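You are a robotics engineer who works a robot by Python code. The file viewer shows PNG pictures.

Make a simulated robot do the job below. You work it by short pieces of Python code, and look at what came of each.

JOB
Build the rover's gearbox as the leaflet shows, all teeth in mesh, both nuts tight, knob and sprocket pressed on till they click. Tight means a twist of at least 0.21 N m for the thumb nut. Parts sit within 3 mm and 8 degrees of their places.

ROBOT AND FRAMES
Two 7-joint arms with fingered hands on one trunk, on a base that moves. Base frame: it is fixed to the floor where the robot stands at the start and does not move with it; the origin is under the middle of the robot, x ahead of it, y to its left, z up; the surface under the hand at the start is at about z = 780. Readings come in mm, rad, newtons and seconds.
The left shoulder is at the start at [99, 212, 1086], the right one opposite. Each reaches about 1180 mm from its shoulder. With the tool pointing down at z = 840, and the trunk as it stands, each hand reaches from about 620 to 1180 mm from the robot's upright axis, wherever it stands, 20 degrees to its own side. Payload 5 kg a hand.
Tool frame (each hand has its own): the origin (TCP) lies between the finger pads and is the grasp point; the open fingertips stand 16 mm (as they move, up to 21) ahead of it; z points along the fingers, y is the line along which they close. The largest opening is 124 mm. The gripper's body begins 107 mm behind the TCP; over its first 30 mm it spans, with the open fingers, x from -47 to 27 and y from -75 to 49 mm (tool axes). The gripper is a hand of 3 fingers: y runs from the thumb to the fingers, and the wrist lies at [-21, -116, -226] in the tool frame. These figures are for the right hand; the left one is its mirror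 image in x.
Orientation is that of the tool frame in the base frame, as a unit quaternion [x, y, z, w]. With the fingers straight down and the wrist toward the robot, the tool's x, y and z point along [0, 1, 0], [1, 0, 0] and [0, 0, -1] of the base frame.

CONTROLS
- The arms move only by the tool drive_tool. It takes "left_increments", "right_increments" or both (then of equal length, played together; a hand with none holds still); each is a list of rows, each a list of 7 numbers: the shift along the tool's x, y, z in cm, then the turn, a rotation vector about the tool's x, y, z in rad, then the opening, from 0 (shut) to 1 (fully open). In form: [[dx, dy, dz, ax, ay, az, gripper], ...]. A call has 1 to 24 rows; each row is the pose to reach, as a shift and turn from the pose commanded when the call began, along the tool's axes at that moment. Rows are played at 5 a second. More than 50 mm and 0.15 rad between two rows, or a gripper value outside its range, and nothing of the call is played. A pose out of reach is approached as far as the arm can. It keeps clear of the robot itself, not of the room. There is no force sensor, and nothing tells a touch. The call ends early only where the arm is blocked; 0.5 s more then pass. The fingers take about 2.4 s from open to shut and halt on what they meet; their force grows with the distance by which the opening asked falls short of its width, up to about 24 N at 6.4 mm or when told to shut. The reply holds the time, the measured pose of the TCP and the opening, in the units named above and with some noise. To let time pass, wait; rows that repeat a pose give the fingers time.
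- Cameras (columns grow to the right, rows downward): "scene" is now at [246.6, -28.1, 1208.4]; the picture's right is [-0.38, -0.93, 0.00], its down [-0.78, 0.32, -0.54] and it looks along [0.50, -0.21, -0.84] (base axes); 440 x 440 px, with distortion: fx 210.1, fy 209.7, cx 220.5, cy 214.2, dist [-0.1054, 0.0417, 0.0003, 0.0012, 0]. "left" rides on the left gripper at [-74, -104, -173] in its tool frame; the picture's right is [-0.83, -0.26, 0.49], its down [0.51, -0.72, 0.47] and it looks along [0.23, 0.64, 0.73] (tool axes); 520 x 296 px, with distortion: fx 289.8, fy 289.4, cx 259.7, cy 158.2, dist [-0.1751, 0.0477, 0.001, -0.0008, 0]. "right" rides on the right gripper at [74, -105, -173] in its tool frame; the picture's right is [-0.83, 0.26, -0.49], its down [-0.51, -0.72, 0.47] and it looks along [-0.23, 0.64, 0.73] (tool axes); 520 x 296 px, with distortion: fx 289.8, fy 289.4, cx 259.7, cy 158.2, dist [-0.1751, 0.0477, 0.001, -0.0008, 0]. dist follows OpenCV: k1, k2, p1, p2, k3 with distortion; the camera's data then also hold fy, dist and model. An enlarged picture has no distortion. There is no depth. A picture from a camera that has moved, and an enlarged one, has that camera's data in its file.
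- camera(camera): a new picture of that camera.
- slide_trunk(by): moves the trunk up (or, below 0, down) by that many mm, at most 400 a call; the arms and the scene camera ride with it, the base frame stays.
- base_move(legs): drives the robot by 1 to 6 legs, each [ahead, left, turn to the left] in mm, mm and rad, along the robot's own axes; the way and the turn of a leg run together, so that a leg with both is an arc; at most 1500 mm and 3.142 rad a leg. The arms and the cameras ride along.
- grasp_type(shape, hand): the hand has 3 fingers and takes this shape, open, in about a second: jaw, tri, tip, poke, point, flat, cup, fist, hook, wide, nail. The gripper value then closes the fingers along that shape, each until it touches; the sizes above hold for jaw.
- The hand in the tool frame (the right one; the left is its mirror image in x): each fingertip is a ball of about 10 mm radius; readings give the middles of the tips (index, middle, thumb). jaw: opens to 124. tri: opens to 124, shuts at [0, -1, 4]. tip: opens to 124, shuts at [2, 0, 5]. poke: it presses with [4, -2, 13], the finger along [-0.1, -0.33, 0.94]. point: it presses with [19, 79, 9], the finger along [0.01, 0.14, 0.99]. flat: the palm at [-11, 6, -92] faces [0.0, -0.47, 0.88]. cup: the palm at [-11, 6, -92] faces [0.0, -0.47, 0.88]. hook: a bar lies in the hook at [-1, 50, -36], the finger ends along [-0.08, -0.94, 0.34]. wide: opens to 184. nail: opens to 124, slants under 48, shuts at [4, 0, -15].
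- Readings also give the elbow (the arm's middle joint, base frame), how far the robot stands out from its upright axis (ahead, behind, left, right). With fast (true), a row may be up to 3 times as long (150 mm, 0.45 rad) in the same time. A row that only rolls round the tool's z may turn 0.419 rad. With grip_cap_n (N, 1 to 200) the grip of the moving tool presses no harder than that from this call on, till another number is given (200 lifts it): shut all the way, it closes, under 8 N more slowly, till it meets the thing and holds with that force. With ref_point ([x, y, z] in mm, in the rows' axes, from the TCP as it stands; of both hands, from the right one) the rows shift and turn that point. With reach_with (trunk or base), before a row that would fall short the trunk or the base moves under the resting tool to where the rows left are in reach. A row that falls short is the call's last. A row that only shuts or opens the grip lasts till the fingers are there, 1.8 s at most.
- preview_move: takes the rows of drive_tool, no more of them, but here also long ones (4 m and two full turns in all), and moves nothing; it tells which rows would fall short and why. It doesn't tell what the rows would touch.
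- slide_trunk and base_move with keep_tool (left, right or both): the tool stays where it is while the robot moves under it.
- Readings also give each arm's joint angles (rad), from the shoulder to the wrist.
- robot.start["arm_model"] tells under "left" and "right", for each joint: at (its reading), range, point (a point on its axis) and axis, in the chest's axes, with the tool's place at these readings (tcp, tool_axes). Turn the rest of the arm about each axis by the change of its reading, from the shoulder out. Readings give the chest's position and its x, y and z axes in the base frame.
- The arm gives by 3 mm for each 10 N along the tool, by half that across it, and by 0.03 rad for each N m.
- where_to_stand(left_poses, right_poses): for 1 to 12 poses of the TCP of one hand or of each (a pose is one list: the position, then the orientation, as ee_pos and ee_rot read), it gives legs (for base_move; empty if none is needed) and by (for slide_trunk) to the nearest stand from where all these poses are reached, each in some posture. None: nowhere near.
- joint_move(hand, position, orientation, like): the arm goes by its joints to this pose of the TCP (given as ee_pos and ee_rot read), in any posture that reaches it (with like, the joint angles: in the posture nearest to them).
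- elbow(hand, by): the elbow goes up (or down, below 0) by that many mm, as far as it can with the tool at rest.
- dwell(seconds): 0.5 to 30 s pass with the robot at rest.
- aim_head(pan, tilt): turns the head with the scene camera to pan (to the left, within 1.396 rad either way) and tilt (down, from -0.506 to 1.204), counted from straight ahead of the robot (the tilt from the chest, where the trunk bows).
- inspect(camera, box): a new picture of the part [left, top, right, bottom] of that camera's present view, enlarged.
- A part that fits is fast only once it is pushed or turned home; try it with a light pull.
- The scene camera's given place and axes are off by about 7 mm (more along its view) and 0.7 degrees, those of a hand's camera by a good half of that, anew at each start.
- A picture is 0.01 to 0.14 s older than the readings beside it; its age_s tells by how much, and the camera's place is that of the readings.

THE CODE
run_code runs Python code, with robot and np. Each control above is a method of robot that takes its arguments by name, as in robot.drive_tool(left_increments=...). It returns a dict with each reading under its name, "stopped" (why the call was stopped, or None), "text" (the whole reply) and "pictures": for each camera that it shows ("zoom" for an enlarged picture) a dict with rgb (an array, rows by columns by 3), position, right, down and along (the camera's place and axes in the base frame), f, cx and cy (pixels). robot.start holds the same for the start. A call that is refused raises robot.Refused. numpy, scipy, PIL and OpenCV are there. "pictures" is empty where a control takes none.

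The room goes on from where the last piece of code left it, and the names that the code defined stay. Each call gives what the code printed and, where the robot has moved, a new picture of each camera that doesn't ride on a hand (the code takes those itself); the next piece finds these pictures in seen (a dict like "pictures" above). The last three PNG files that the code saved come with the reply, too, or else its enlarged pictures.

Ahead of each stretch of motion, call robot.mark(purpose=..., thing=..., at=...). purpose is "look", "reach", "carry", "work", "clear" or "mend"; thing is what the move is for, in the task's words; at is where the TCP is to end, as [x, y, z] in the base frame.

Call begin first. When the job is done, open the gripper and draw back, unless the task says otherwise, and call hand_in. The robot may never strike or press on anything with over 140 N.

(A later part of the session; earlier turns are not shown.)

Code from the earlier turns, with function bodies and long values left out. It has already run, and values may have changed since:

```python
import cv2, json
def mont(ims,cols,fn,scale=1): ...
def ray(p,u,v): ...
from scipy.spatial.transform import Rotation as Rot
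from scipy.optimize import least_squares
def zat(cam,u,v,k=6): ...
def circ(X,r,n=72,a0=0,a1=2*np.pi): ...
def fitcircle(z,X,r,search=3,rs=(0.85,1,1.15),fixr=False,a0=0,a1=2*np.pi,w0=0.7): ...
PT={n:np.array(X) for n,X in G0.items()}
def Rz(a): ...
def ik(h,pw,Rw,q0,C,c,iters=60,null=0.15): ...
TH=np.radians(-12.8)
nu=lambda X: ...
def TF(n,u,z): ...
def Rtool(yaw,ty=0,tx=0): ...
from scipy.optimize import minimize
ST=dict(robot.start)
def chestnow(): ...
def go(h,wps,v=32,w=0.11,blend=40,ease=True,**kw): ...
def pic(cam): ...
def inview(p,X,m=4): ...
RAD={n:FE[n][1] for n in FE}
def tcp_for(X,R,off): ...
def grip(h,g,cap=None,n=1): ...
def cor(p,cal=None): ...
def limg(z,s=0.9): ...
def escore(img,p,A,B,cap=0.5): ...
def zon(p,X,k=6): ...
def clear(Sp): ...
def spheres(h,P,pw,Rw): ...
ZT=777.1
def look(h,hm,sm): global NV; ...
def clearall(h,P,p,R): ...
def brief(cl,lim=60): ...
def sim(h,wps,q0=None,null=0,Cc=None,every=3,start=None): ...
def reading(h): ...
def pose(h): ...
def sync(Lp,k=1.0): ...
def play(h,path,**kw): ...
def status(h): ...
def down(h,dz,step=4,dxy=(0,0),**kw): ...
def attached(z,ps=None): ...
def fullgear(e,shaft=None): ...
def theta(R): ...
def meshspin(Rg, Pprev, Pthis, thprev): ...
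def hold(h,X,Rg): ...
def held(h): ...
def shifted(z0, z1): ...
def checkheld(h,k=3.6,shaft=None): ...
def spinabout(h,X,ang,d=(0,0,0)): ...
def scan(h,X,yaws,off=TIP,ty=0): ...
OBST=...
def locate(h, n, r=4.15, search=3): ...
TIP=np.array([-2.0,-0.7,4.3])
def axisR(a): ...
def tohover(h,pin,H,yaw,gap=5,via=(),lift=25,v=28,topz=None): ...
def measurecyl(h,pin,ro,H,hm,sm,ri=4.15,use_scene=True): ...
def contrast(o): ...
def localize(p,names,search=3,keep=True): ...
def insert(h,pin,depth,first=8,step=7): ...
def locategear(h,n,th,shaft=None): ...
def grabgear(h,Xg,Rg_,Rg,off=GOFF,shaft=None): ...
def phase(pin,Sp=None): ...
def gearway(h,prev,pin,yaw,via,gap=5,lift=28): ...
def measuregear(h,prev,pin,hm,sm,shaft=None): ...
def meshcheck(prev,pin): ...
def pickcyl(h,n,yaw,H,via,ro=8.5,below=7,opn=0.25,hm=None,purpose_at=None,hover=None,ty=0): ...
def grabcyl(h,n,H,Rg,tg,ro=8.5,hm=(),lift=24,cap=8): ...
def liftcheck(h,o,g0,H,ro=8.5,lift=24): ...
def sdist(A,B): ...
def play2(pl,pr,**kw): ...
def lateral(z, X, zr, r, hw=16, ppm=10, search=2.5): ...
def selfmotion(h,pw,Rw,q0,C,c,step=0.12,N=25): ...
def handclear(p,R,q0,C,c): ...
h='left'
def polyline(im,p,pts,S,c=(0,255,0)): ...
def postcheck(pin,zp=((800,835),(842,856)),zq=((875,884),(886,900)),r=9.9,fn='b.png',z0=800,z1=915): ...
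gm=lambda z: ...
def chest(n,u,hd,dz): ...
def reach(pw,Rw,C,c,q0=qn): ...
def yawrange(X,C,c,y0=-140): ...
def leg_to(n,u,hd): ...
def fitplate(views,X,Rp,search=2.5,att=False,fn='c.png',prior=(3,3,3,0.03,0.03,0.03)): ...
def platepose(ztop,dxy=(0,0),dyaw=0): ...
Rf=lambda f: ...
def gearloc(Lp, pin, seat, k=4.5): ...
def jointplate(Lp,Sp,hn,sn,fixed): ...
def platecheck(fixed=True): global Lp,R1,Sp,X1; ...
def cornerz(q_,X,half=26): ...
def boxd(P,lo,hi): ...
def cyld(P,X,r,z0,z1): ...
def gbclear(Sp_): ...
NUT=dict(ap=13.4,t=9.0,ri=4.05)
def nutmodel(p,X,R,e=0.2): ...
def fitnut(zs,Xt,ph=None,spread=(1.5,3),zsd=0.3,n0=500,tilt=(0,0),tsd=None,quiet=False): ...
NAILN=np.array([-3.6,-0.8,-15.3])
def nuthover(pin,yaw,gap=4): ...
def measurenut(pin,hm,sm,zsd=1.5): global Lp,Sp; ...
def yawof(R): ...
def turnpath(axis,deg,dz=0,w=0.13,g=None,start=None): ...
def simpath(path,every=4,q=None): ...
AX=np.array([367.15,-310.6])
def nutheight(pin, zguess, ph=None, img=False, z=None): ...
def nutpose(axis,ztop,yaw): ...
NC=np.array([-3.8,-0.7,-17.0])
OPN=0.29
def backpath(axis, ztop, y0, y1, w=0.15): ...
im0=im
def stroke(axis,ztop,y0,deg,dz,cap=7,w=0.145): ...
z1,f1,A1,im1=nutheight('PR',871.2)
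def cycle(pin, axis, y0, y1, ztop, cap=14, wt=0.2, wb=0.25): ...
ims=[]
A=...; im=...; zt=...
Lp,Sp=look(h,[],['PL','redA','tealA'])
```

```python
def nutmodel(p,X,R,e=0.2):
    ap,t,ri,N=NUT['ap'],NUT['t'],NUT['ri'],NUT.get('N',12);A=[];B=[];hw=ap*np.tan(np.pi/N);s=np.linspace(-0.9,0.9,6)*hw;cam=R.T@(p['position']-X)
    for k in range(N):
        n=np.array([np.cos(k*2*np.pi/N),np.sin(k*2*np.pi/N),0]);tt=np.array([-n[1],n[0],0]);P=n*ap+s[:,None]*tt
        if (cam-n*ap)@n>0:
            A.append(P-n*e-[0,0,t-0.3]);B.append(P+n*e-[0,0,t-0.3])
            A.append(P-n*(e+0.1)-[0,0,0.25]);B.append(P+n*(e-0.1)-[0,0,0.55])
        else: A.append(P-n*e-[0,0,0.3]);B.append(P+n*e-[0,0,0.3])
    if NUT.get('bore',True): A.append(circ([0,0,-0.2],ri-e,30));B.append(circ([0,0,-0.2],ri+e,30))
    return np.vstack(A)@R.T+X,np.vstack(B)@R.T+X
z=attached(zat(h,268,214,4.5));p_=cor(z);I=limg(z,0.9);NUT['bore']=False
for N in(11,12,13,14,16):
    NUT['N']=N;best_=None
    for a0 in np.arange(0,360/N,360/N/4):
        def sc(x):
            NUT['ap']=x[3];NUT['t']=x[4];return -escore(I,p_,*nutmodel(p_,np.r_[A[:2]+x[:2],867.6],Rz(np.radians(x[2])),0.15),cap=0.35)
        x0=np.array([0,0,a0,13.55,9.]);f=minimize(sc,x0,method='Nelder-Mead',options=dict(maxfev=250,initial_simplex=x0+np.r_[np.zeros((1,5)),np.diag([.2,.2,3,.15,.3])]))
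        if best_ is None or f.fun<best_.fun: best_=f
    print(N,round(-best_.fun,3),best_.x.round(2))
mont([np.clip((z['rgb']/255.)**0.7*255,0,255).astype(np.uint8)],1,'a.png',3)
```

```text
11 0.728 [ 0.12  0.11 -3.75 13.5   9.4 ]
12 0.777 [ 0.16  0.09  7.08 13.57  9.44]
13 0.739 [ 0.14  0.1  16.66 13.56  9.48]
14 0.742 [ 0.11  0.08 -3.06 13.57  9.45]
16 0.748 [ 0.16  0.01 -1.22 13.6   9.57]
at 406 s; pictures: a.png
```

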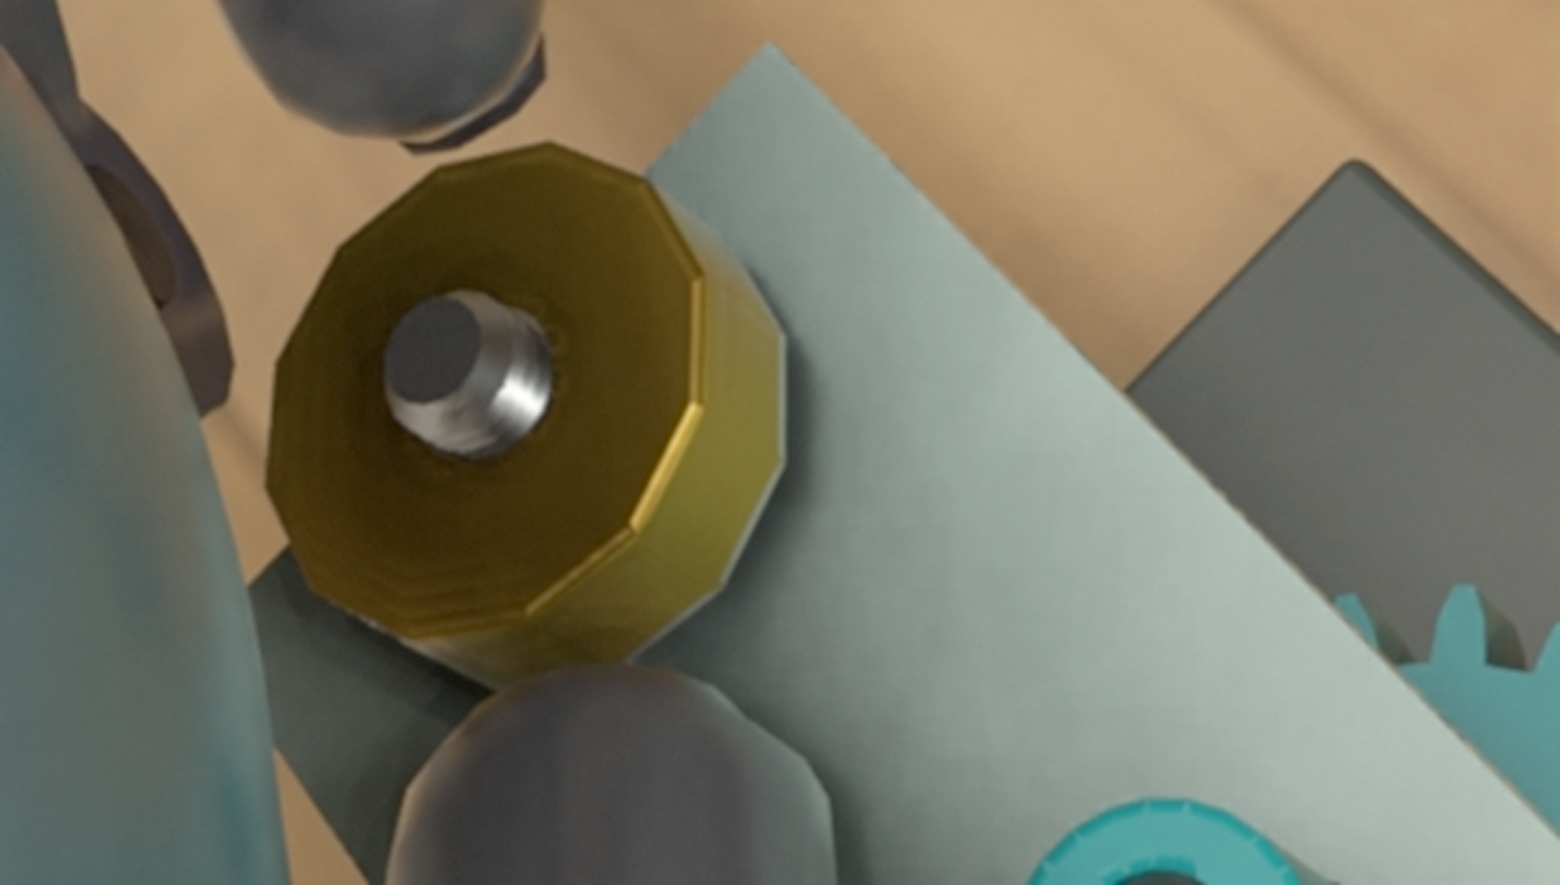

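```python
NUT.update(N=12,ap=13.57,t=9.4,bore=False)
zt,fl,A,im=nutheight('PR',867.7);ims=[im]
for k in range(2):
    z0=zt;zt,fl,A,im=cycle('PR',AX,-110.5,-230.5,zt,wt=0.17);ims.append(im)
    if z0-zt<0.25: break
Lp,Sp=look(h,[],['PL','redA','tealA'])
mont(ims+[cv2.resize(zon(Sp,PT['PR'],6)['rgb'],(400,400))],4,'a.png')
```

```text
nut top z 867.49 flat 7.4 score 0.82 | post seen at [-0.42  0.53] rms 0.13
nut top z 867.18 flat 4.5 score 0.84 | post seen at [-1.34 -0.36] rms 0.13
   held at 19.5 t 413.8 q [1.916, 0.284, -1.714, 1.789, 1.534, -0.789, -0.243] E 1147.0
nut top z 867.03 flat 12.0 score 0.83 | post seen at [-1.4  -0.12] rms 0.14
   held at 19.0 t 421.4 q [1.922, 0.281, -1.724, 1.782, 1.548, -0.78, -0.25] E 1152.2
s87 delta [ 0.04  0.08  0.02 -0.09  0.02 -0.01] {'PL': 0.24, 'redA': 0.13, 'tealA': 0.05} dropped []
at 421 s; pictures: scene, c.png, a.png
```

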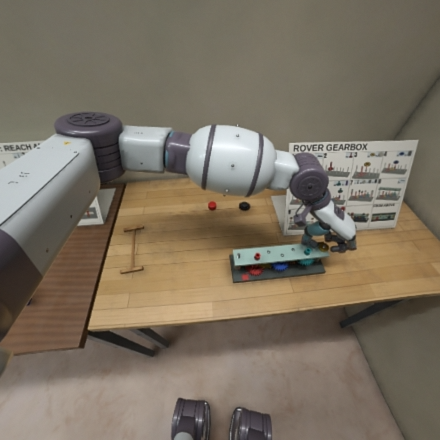

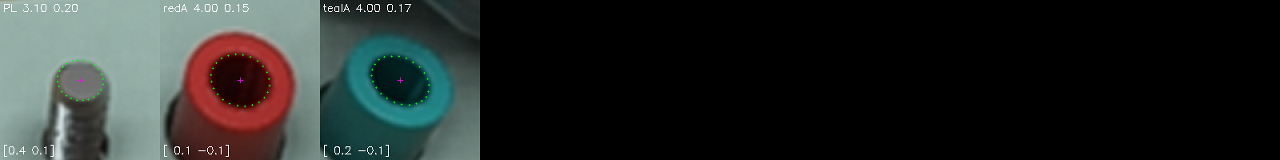

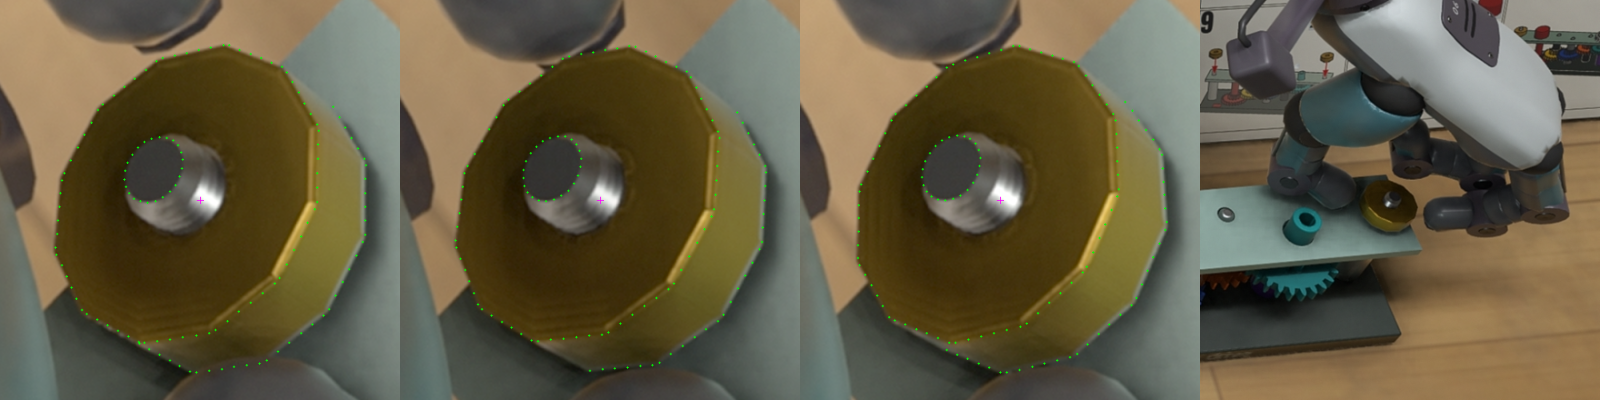

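```python
def marks(names):
    Lq=attached(pic(h));out={}
    for n in names:
        uv=inview(Lq,PT[n],6)
        if uv is None: continue
        z=attached(zat(h,*uv,6));o=fitcircle(z,PT[n],RAD[n],search=3,rs=(1,))
        if abs(o['r']-RAD[n])<0.3 and o['rms']<0.2 and contrast(o)>0.07: out[n]=o
    return out
def toolerr(M):
    # rigid motion of the tool about its TCP that explains where the landmarks appear
    p,R=pose(h)
    def res(x):
        Q=Rot.from_rotvec(x[3:]/100).as_matrix();out=[]
        for n,o in M.items():
            oo,d=ray(cor(o['z']),o['u'],o['v']);oo=p+x[:3]+Q@(oo-p);d=Q@d;Y=PT[n]-oo;out.append((Y-d*(Y@d))/0.1)
        return np.r_[np.concatenate(out),x[:3]/1.5,x[3:]/[0.5,0.5,2]]
    f=least_squares(res,np.zeros(6));print('   tool off',f.x[:3].round(2),'rot deg',np.degrees(f.x[3:]/100).round(3),list(M));return f.x
p,R=pose(h);y0=yawof(R)
play(h,backpath(AX,867,y0,-125.2,w=0.12));down(h,0.8)
grip(h,0,cap=200);ims=[]
z_,f0,A_,im=nutheight('PR',867);ims.append(im);toolerr(marks(['PR','tealA','redA','PL']))
for k in range(3):
    play(h,turnpath(AX,-14,w=0.07));print('yaw',round(yawof(pose(h)[1]),1),'open',ST['left_opening'],ST['left_fingertips'])
    z_,f_,A_,im=nutheight('PR',867);ims.append(im);toolerr(marks(['PR','tealA','redA','PL']))
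Lp,Sp=look(h,[],['PL','redA','tealA'])
mont(ims,4,'a.png')
```

```text
cmd [ 369.2 -313.9  851.4] read-cmd [ 0.4  0.3 -0.8] open 37.0
left open 21.7 [[-5.1, 19.5, -15.2], [12.9, -5.3, -60.6], [-3.2, -20.7, -16.5]] [369.2, -314.5, 850.8] t 424.2
nut top z 866.73 flat 14.0 score 0.63 | post seen at [-0.94 -0.17] rms 0.10
   tool off [ 0.82 -0.18 -0.77] rot deg [0.038 0.01  0.734] ['PR', 'tealA']
yaw -139.2 open 19.7 [[-5.1, 19.5, -15.2], [13.3, -3.5, -70.9], [-5.4, -20.6, -17.1]]
nut top z 866.72 flat 6.3 score 0.60 | post seen at [-1.48  0.34] rms 0.11
   tool off [ 1.44 -0.33 -0.37] rot deg [0.03 0.02 1.16] ['PR', 'tealA']
yaw -153.2 open 19.7 [[-4.4, 18.9, -13.8], [13.3, -3.5, -70.9], [-5.8, -21.0, -16.5]]
nut top z 866.86 flat 24.4 score 0.56 | post seen at [-1.2   0.61] rms 0.12
   tool off [ 1.29 -0.42 -0.18] rot deg [0.044 0.019 1.466] ['PR', 'tealA']
yaw 192.8 open 19.1 [[-4.4, 18.9, -13.8], [13.3, -3.5, -70.9], [-5.8, -21.0, -16.5]]
nut top z 866.83 flat 21.1 score 0.59 | post seen at [-0.65 -0.07] rms 0.13
   tool off [1.21 0.52 0.49] rot deg [0.036 0.018 1.616] ['PR', 'tealA']
s88 delta [ 0.02  0.04 -0.   -0.05  0.03  0.02] {'redA': 0.03, 'tealA': 0.04} dropped ['PL']
at 429 s; pictures: scene, c.png, a.png
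```

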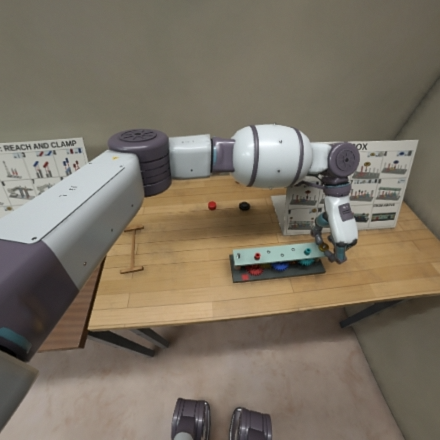

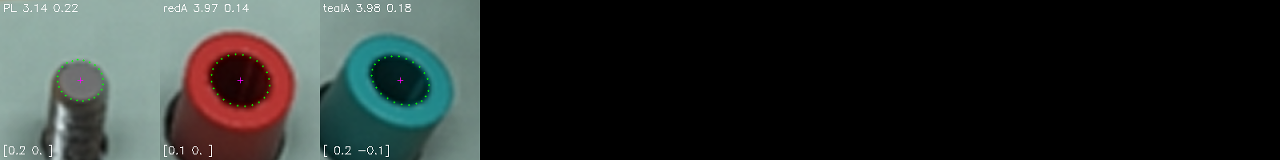

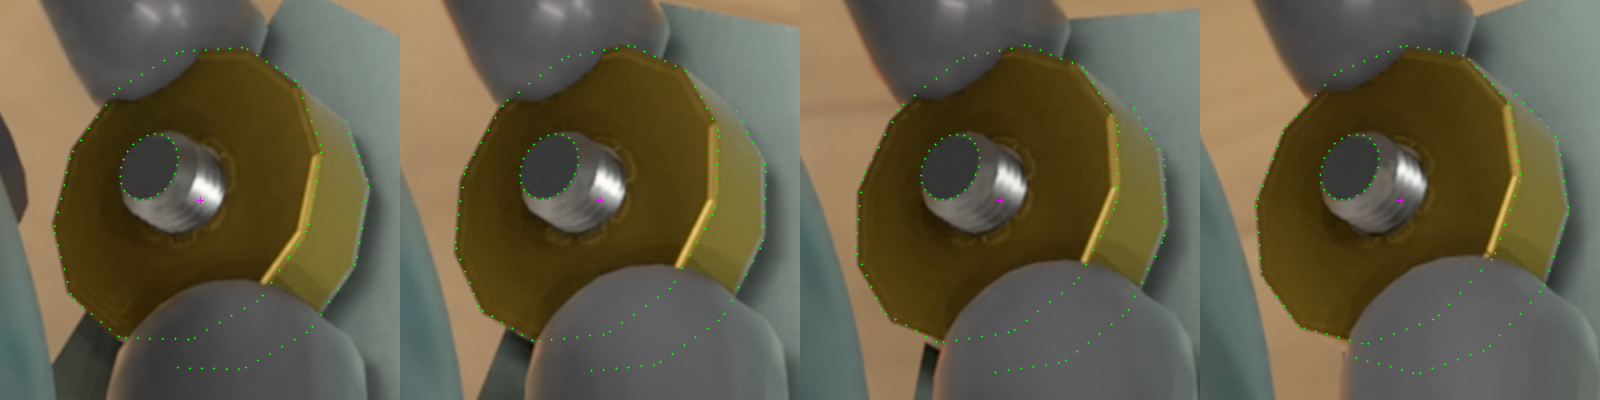

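```python
play(h,turnpath(AX,-16,w=0.07));print('yaw',round(yawof(pose(h)[1]),1),'open',ST['left_opening'],ST['left_fingertips'])
z_,f_,A_,im1=nutheight('PR',866.8);e1=toolerr(marks(['PR','tealA','redA','PL']));La=pic(h)
grip(h,OPN)
z_,f_,A_,im2=nutheight('PR',866.8);e2=toolerr(marks(['PR','tealA','redA','PL']));Lb=pic(h)
print('spring-back deg',np.degrees((e1[5]-e2[5])/100).round(3),'N m',round((e1[5]-e2[5])/100/0.03,3))
mont([im1,im2],2,'a.png');mont([La['rgb'],Lb['rgb']],1,'b.png',2)
```

```text
yaw 176.8 open 18.9 [[-5.0, 17.5, -15.0], [13.3, -3.5, -70.9], [-4.7, -20.1, -17.0]]
nut top z 868.05 flat 21.2 score 0.31 | post seen at [ 2.58 -1.8 ] rms 0.11
   tool off [-0.2   2.22 -0.68] rot deg [ 0.344 -1.642 -0.781] ['PR', 'tealA', 'redA']
left open 37.5 [[-4.3, 27.7, -14.9], [12.3, -4.1, -57.7], [-3.1, -28.9, -17.2]] [366.6, -313.6, 850.8] t 431.6
nut top z 867.05 flat 22.3 score 0.87 | post seen at [-2.02  0.13] rms 0.14
   tool off [2.17 0.09 0.51] rot deg [-0.327  0.377  0.564] ['PR', 'tealA', 'redA']
spring-back deg -1.345 N m -0.782
at 432 s; pictures: scene, a.png, b.png
```

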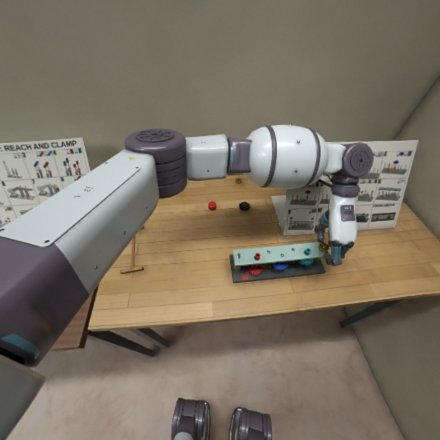

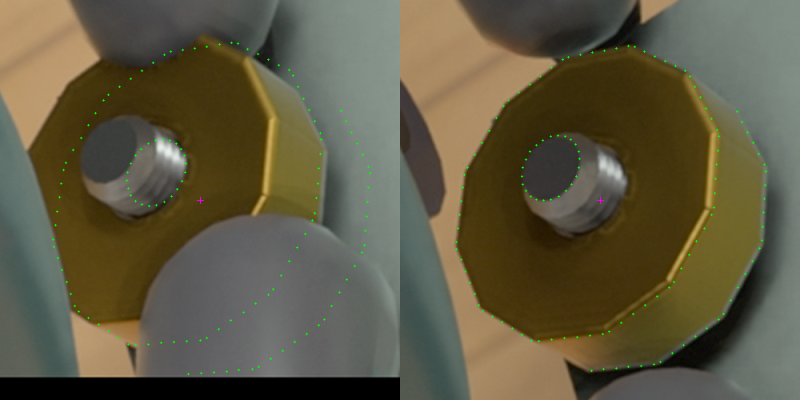

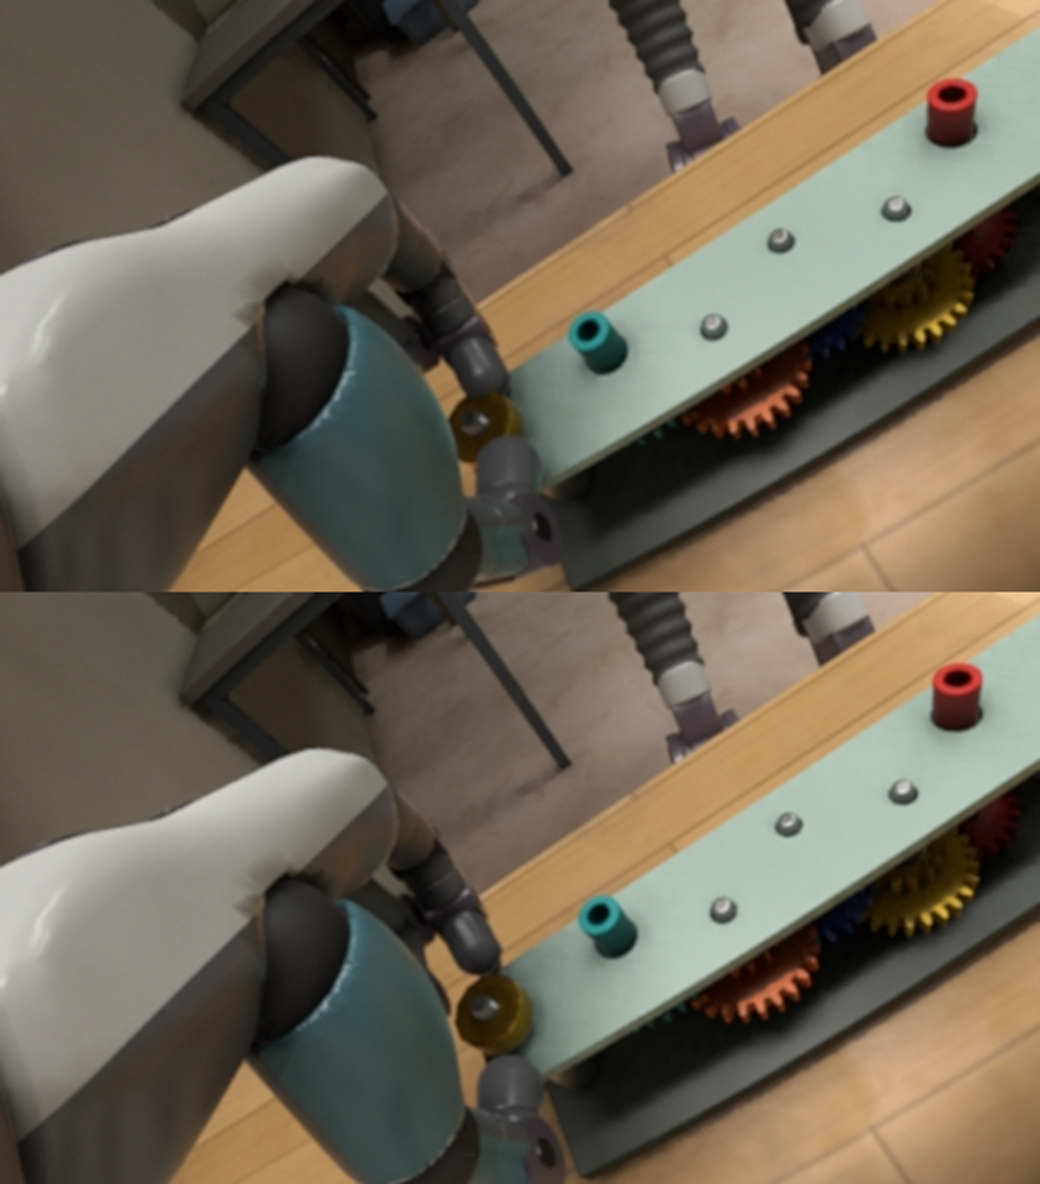

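```python
import inspect
Sp=pic('scene')
from PIL import Image
z=robot.inspect(camera='scene',box=[70,20,370,320])['pictures']['zoom'];Image.fromarray(z['rgb']).save('a.png')
print(NAILN,TIP,NC,NUT,OBST,{k:np.round(v,1) for k,v in PT.items()})
```

```text
[ -3.6  -0.8 -15.3] [-2.  -0.7  4.3] [ -3.8  -0.7 -17. ] {'ap': 13.57, 't': 9.4, 'ri': 4.15, 'bore': False, 'N': 12} {'PL': (10, 872.4), 'PR': (10, 872.4), 'P1': (7.5, 870), 'P2': (4, 856.5), 'P3': (4, 856.5), 'P4': (4, 856.5), 'P5': (7.5, 870), 'sprk': (22, 795), 'knob': (15, 795)} {'hA': array([713.6, 215.3, 794.9]), 'hB': array([662.9, 213.1, 794.9]), 'hC': array([628.5, 231.1, 794.9]), 'hD': array([591.3, 220.2, 794.9]), 'hE': array([557. , 238.3, 794.9]), 'red': array([647.5,  57.3, 855.1]), 'teal': array([523.1, 113.6, 818.9]), 'yellow': array([603.6, -34.5, 795. ]), 'pillar': array([ 527. , -144.9,  833. ]), 'grey': array([ 560.7, -218.3,  795. ]), 'nut2': array([ 489.5, -208.6,  791.2]), 'black2': array([ 337.1, -539.6,  803.8]), 'orange': array([ 317.3, -416.3,  794.9]), 'purple': array([ 342.6, -618.7,  813.1]), 'hF': array([519.8, 227.5, 794.9]), 'hG': array([470.5, 239.8, 794.9]), 'black1': array([ 302.4, -217.5,  804.1]), 'blue': array([806.1,  12.1, 794.9]), 'knob': array([684.7, -73.4, 794. ]), 'sprk': array([ 648. , -188.4,  794.3]), 'nut1': array([ 786.2, -218.5,  791.2]), 'PL': array([421.2, -72.7, 872.1]), 'P1': array([ 402.7, -120.1,  856.5]), 'P2': array([ 408.9, -158.4,  856.5]), 'P3': array([ 386.8, -190.2,  856.5]), 'P4': array([ 393.2, -228.2,  856.5]), 'P5': array([ 370.9, -260.3,  856.5]), 'PR': array([ 367.3, -311. ,  872.1]), 'wA': array([ 719.5, -505.1,  786.3]), 'pillar2': array([ 683.1, -626.3,  833.1]), 'grey2': array([327.4, -71. , 795. ]), 'wB': array([ 704.4, -574.6,  786.3]), 'redD4':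 array([ 405.1, -117.6,  912.2]), 'redT4': array([ 402.2, -118.5,  982.2]), 'redA': array([ 402.6, -120.2,  869.6]), 'yellow0': array([601.7, -55. , 795. ]), 'tealA': array([ 370.8, -259.7,  869.5])}
at 432 s; pictures: a.png
```

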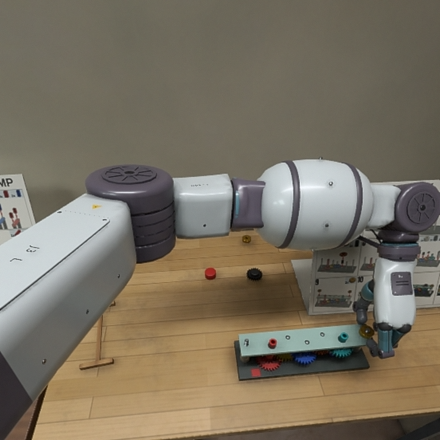

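```python
h='left'
Sp=pic('scene');Sp['tag']='s900'
NUT['bore']=True
X1,R1,ims=fitnut([zon(Sp,PT['nut1']-[0,0,5],6)],PT['nut1'],spread=(5,0.3),zsd=0.1,tsd=0.3)
print(nu(X1),np.degrees(theta(R1)),np.degrees(TH))
mont(ims,1,'a.png')
C,c=chestnow()
for yaw in (-62,-77,-92,-107,-122,-137):
  for ty in (0,5,9):
    Rw=Rtool(yaw,ty);pw=tcp_for(np.r_[PT['nut1'][:2],ZT],Rw,NAILN);pw[2]=776
    q,e,m,P=ik(h,pw,Rw,ST[h+'_joint angles'],C,c,iters=60,null=0)
    print(yaw,ty,'err %.0f marg %.2f'%(e,m),q.round(2),nu(P[3]),brief(clearall(h,P,pw,Rw),60))
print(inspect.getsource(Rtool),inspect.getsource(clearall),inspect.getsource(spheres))
```

```text
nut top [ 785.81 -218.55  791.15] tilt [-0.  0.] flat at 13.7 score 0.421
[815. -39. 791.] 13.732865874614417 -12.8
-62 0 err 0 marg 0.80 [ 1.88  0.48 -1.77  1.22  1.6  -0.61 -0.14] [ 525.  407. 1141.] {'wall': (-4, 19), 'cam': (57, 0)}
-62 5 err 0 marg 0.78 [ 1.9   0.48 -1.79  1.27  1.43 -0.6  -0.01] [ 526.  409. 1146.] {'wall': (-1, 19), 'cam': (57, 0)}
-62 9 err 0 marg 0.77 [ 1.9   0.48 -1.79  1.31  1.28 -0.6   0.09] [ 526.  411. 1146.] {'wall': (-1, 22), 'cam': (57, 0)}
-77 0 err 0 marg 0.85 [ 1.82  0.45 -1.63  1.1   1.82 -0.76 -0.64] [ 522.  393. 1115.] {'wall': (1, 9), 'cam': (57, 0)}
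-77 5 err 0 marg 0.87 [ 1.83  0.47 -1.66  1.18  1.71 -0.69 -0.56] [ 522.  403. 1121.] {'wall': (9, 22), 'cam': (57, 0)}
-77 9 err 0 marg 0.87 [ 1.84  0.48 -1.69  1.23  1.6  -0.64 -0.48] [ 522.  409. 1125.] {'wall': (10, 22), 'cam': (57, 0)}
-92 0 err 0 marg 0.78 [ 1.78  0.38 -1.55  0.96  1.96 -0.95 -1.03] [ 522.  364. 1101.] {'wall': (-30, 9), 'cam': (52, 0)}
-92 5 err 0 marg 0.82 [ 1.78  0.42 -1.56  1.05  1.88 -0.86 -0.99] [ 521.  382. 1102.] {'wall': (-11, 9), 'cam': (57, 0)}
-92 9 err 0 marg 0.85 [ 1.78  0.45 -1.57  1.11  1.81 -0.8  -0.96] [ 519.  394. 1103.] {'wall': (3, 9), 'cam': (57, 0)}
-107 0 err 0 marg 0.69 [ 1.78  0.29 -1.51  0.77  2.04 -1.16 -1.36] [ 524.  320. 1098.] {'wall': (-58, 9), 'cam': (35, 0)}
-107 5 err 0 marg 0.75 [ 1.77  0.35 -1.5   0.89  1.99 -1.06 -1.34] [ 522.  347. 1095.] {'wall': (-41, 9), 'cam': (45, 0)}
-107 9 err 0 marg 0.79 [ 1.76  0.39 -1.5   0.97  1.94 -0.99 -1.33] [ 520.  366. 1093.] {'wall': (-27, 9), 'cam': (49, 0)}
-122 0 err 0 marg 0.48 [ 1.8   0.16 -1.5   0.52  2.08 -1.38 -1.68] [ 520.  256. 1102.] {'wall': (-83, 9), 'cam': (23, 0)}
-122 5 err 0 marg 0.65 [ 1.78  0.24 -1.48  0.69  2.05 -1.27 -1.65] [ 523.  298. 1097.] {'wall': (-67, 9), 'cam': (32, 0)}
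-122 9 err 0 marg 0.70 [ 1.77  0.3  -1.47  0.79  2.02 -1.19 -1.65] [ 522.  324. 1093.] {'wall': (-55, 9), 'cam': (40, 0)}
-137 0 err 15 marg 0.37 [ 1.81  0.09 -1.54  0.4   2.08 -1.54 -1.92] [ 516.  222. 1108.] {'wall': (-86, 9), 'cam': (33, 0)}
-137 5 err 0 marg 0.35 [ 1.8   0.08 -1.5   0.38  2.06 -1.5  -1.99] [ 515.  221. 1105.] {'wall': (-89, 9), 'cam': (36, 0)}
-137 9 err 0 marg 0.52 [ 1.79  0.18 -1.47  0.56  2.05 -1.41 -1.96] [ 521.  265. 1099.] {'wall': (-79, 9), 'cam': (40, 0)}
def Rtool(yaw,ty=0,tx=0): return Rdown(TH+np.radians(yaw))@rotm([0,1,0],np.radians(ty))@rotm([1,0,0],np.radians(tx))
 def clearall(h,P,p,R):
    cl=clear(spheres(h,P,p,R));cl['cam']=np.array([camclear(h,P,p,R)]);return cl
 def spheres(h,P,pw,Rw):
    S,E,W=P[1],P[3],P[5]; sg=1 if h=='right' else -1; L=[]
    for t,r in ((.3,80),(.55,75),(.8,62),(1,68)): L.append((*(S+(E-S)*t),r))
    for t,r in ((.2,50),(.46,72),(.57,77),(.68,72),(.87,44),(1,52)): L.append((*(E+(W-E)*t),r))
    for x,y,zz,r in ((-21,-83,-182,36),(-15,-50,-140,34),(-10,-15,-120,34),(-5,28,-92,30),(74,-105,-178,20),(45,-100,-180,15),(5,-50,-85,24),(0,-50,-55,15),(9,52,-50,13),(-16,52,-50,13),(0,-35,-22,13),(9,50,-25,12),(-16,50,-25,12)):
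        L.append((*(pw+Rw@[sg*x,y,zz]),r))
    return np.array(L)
at 432 s; pictures: a.png
```

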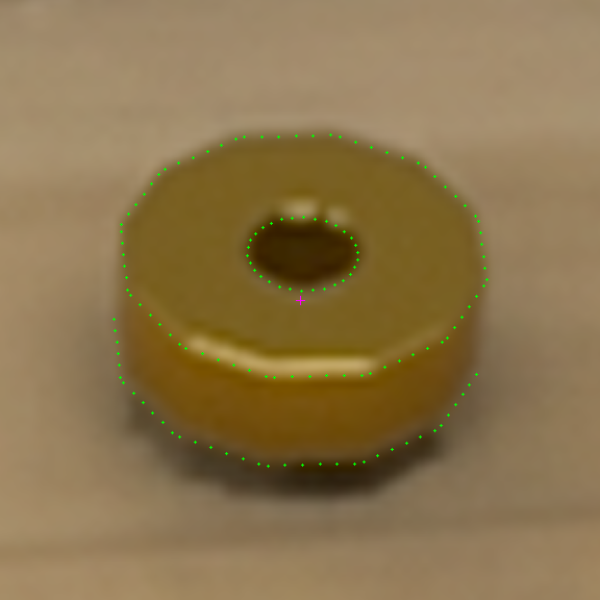

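```python
PT['nut1']=np.array([785.8,-218.5,791.2])
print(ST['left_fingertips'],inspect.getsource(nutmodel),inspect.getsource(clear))
p,R=pose(h)
Rg=Rtool(-86,10);tg=tcp_for(PT['nut1'],Rg,NAILN);print(tg,nu(tg))
wps=[(p+[0,0,62],R),(TF(520,-70,925),Rtool(-150,3)),(TF(740,-39,880),Rtool(-92,10)),(tg+[0,0,48],Rg),(tg+[0,0,24],Rg,0.3)]
q=sim(h,wps,every=2)
```

```text
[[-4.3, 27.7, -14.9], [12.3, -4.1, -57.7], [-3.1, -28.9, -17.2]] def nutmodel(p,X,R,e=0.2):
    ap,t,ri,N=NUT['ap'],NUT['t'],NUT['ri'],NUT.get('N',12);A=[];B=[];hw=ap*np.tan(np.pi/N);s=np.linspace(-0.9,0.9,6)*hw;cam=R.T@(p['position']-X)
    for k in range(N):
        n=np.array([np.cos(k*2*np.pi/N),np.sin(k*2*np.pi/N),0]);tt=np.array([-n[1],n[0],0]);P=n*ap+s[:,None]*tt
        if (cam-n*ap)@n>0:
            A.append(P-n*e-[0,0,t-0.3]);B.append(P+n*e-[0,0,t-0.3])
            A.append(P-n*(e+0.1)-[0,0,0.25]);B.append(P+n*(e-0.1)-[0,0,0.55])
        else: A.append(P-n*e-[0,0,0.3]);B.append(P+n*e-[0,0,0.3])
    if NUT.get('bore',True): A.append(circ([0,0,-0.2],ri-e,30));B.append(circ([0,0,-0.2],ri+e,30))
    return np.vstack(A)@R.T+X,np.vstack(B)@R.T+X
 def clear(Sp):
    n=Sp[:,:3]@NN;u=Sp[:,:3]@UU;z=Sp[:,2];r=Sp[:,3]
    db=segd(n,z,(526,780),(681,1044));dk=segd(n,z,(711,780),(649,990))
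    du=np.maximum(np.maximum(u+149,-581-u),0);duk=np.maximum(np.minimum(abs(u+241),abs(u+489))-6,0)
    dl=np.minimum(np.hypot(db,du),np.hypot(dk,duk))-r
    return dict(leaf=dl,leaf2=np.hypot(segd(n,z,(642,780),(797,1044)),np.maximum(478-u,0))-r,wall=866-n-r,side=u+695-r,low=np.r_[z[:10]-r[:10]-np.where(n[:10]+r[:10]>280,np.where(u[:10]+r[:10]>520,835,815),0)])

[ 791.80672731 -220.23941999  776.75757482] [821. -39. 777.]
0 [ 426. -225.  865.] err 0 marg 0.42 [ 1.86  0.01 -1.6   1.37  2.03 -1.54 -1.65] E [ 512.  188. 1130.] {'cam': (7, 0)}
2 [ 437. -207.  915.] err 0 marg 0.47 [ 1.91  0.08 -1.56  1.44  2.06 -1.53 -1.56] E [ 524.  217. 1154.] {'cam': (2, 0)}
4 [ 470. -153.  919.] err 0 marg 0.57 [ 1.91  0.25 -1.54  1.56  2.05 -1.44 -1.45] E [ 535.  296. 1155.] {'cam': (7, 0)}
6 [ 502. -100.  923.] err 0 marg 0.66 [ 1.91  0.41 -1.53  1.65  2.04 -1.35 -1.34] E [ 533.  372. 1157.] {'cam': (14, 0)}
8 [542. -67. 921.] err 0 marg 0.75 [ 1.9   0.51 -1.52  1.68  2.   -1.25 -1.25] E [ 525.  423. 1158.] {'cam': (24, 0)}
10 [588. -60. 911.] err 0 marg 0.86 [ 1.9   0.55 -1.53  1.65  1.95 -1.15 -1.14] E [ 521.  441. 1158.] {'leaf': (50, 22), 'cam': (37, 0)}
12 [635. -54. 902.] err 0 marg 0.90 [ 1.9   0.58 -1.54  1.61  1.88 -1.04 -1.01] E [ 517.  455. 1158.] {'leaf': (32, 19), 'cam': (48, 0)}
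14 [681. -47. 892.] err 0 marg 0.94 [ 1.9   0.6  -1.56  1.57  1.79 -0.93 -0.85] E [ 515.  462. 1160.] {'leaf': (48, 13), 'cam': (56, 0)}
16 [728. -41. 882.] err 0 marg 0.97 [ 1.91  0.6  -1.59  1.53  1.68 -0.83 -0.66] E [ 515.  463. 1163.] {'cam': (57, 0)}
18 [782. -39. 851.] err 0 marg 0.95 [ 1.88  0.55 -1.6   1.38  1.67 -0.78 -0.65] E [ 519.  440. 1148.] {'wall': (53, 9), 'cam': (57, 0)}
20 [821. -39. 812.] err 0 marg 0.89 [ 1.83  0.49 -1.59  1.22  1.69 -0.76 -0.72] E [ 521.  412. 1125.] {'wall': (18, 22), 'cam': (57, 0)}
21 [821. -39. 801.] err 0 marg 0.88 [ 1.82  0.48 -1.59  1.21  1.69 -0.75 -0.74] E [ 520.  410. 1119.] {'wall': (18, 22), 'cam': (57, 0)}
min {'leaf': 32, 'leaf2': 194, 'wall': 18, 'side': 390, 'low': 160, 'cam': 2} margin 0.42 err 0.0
at 432 s; pictures: none, as the robot has not moved
```

```python
p,R=pose(h)
robot.mark(purpose='clear',thing='thumb nut',at=(p+[0,0,48]).tolist())
go(h,[(p+[0,0,48],R)],v=16)
Rg=Rtool(-87,10);tg=tcp_for(PT['nut1'],Rg,NAILN)
robot.mark(purpose='reach',thing='second thumb nut',at=tg.tolist())
wps=[(TF(510,-70,925),Rtool(-150,3)),(TF(730,-35,885),Rtool(-92,10)),(tg+[-4,1,56],Rg),(tg+[0,0,26],Rg)]
go(h,wps,v=34,w=0.12)
Lp,Sp=look(h,[],[])
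NUT['bore']=True
X1,R1,ims=fitnut([zon(Lp,PT['nut1']-[0,0,5],5)],PT['nut1'],spread=(4,0.3),zsd=0.1,tsd=0.3)
print(nu(X1),(X1-PT['nut1']).round(2))
mont(ims,1,'a.png');mont([Lp['rgb']],1,'b.png',2.0)
```

```text
left cmd [ 365.4 -314.1  899.4] read-cmd [0.8 1.  0.4] nu [ 425.9 -225.3] yaw 176.8 tilt [-0.  0.] open 37.1 q [ 1.901  0.024 -1.573  1.389  2.058 -1.557 -1.616] E [ 517.  191. 1147.] {'cam': (4, 0)} t 433.1
left cmd [ 791.8 -220.3  802.8] read-cmd [-0.1  1.6 -0.6] nu [820.9 -39.5] yaw -87.0 tilt [9.95 0.  ] open 37.1 q [ 1.826  0.487 -1.592  1.208  1.716 -0.752 -0.763] E [ 520.  412. 1120.] {'wall': (18, 9), 'cam': (57, 0)} t 437.4
nut top [ 786.05 -217.2   791.21] tilt [-0.   0.1] flat at 15.6 score 0.737
[815. -38. 791.] [0.25 1.3  0.01]
at 437 s; pictures: scene, a.png, b.png
```

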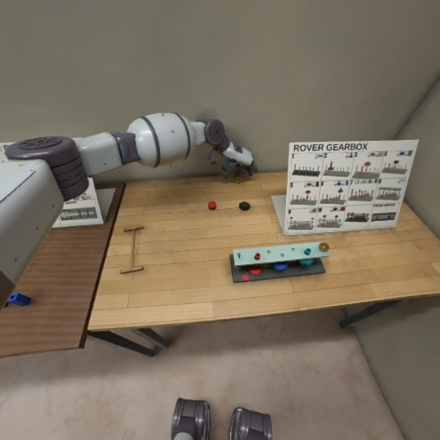

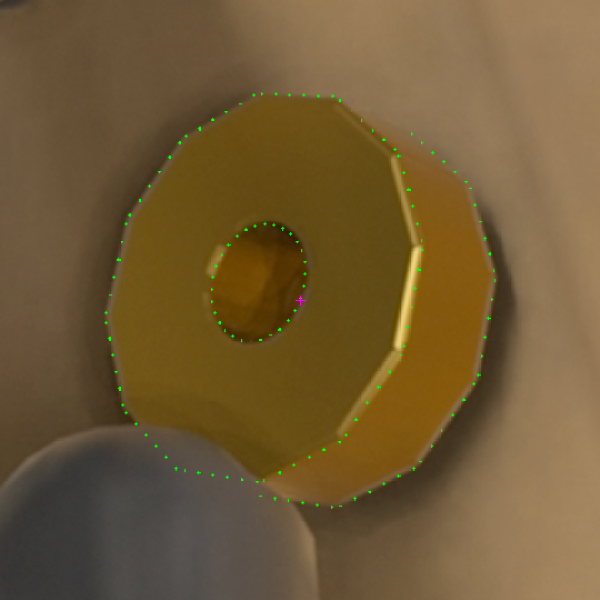

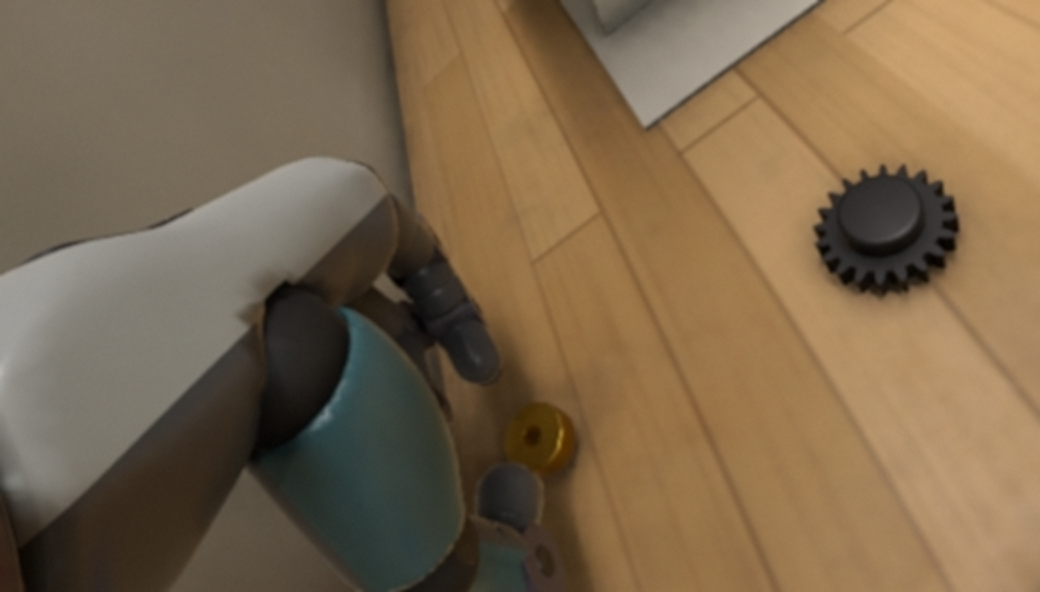

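```python
X1,R1,ims=fitnut([attached(zon(Lp,X1-[0,0,5],5))],X1,ph=15.6,spread=(2,0.3),zsd=0.1,tsd=0.3)
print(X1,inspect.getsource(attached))
Rg=Rtool(-88.5,10.5);t2=tcp_for(np.r_[X1[:2],791.2],Rg,NAILN);print(t2)
go(h,[(t2+[0,0,15],Rg),(t2,)],v=8,blend=8)
g0=attached(zat(h,268,208,5))
X2,R2,ims=fitnut([g0],X1,ph=15.6,spread=(1,0.3),zsd=0.1,tsd=0.3)
p,R=pose(h);print('nut in tool',R.T@(X2-p))
mont([g0['rgb']],1,'a.png',2.0)
```

```text
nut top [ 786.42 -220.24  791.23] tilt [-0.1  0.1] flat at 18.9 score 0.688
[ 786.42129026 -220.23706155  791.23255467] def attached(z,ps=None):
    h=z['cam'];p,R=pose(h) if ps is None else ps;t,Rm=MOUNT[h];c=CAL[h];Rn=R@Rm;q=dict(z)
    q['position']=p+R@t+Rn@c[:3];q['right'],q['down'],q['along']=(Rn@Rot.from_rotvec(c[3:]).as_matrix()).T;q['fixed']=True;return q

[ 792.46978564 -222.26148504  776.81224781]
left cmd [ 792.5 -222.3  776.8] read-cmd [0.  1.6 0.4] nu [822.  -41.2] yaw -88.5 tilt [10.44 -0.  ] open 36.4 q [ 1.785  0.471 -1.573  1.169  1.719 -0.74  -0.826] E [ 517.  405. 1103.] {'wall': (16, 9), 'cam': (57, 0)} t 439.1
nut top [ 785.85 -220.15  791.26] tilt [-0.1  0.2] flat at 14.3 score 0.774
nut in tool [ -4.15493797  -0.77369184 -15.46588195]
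at 439 s; pictures: scene, a.png
```

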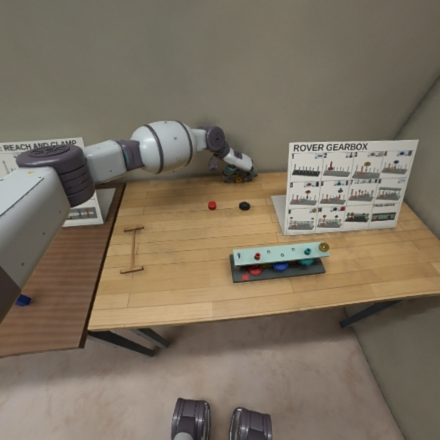

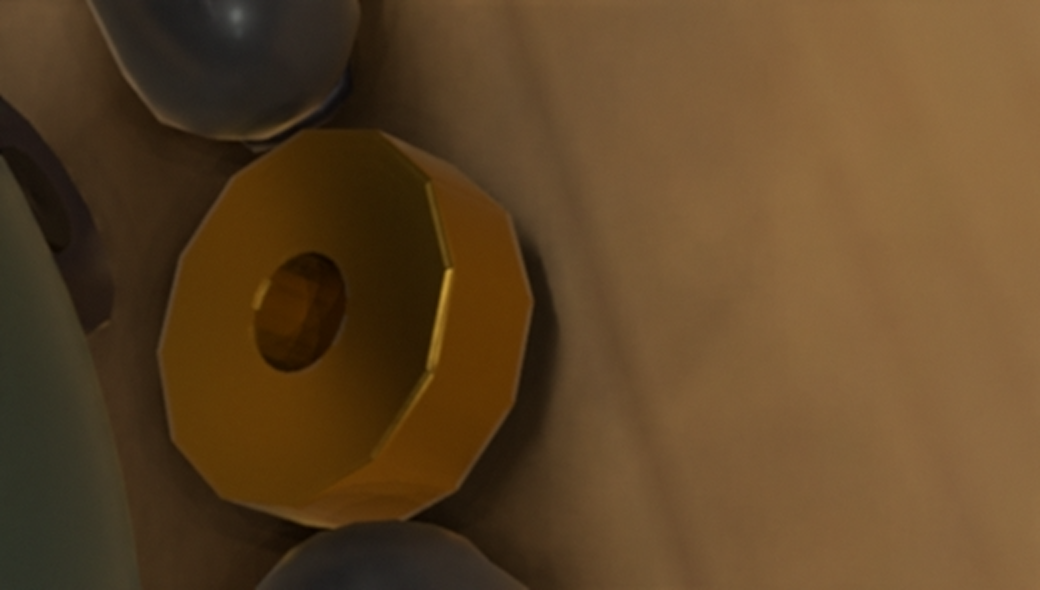

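```python
grip(h,0,cap=7,n=2)
robot.mark(purpose='carry',thing='second thumb nut',at=[float(PT['PL'][0]),float(PT['PL'][1]),857.0])
down(h,-24,8)
g1=attached(zat(h,268,208,5))
X3,R3,ims=fitnut([g1],X2+[0,0,24],ph=14.3,spread=(1.5,4),zsd=0.5)
hold(h,X3,R3);p,R=pose(h);print('nut in tool',R.T@(X3-p))
mont([g1['rgb'],cv2.resize(ims[0],(296,296))],2,'a.png',1.8)
```

```text
left open 21.2 [[-4.6, 18.9, -14.7], [13.0, -4.7, -67.0], [-2.2, -22.6, -17.4]] [792.4, -220.7, 777.1] t 440.9
cmd [ 792.5 -222.3  800.8] read-cmd [-0.3  2.4 -0.8] open 21.1
nut top [ 786.04 -219.75  815.22] tilt [ 1.7 -1.9] flat at 15.3 score 0.56
nut in tool [ -4.05618445  -1.19926113 -15.40085912]
at 442 s; pictures: scene, a.png
```

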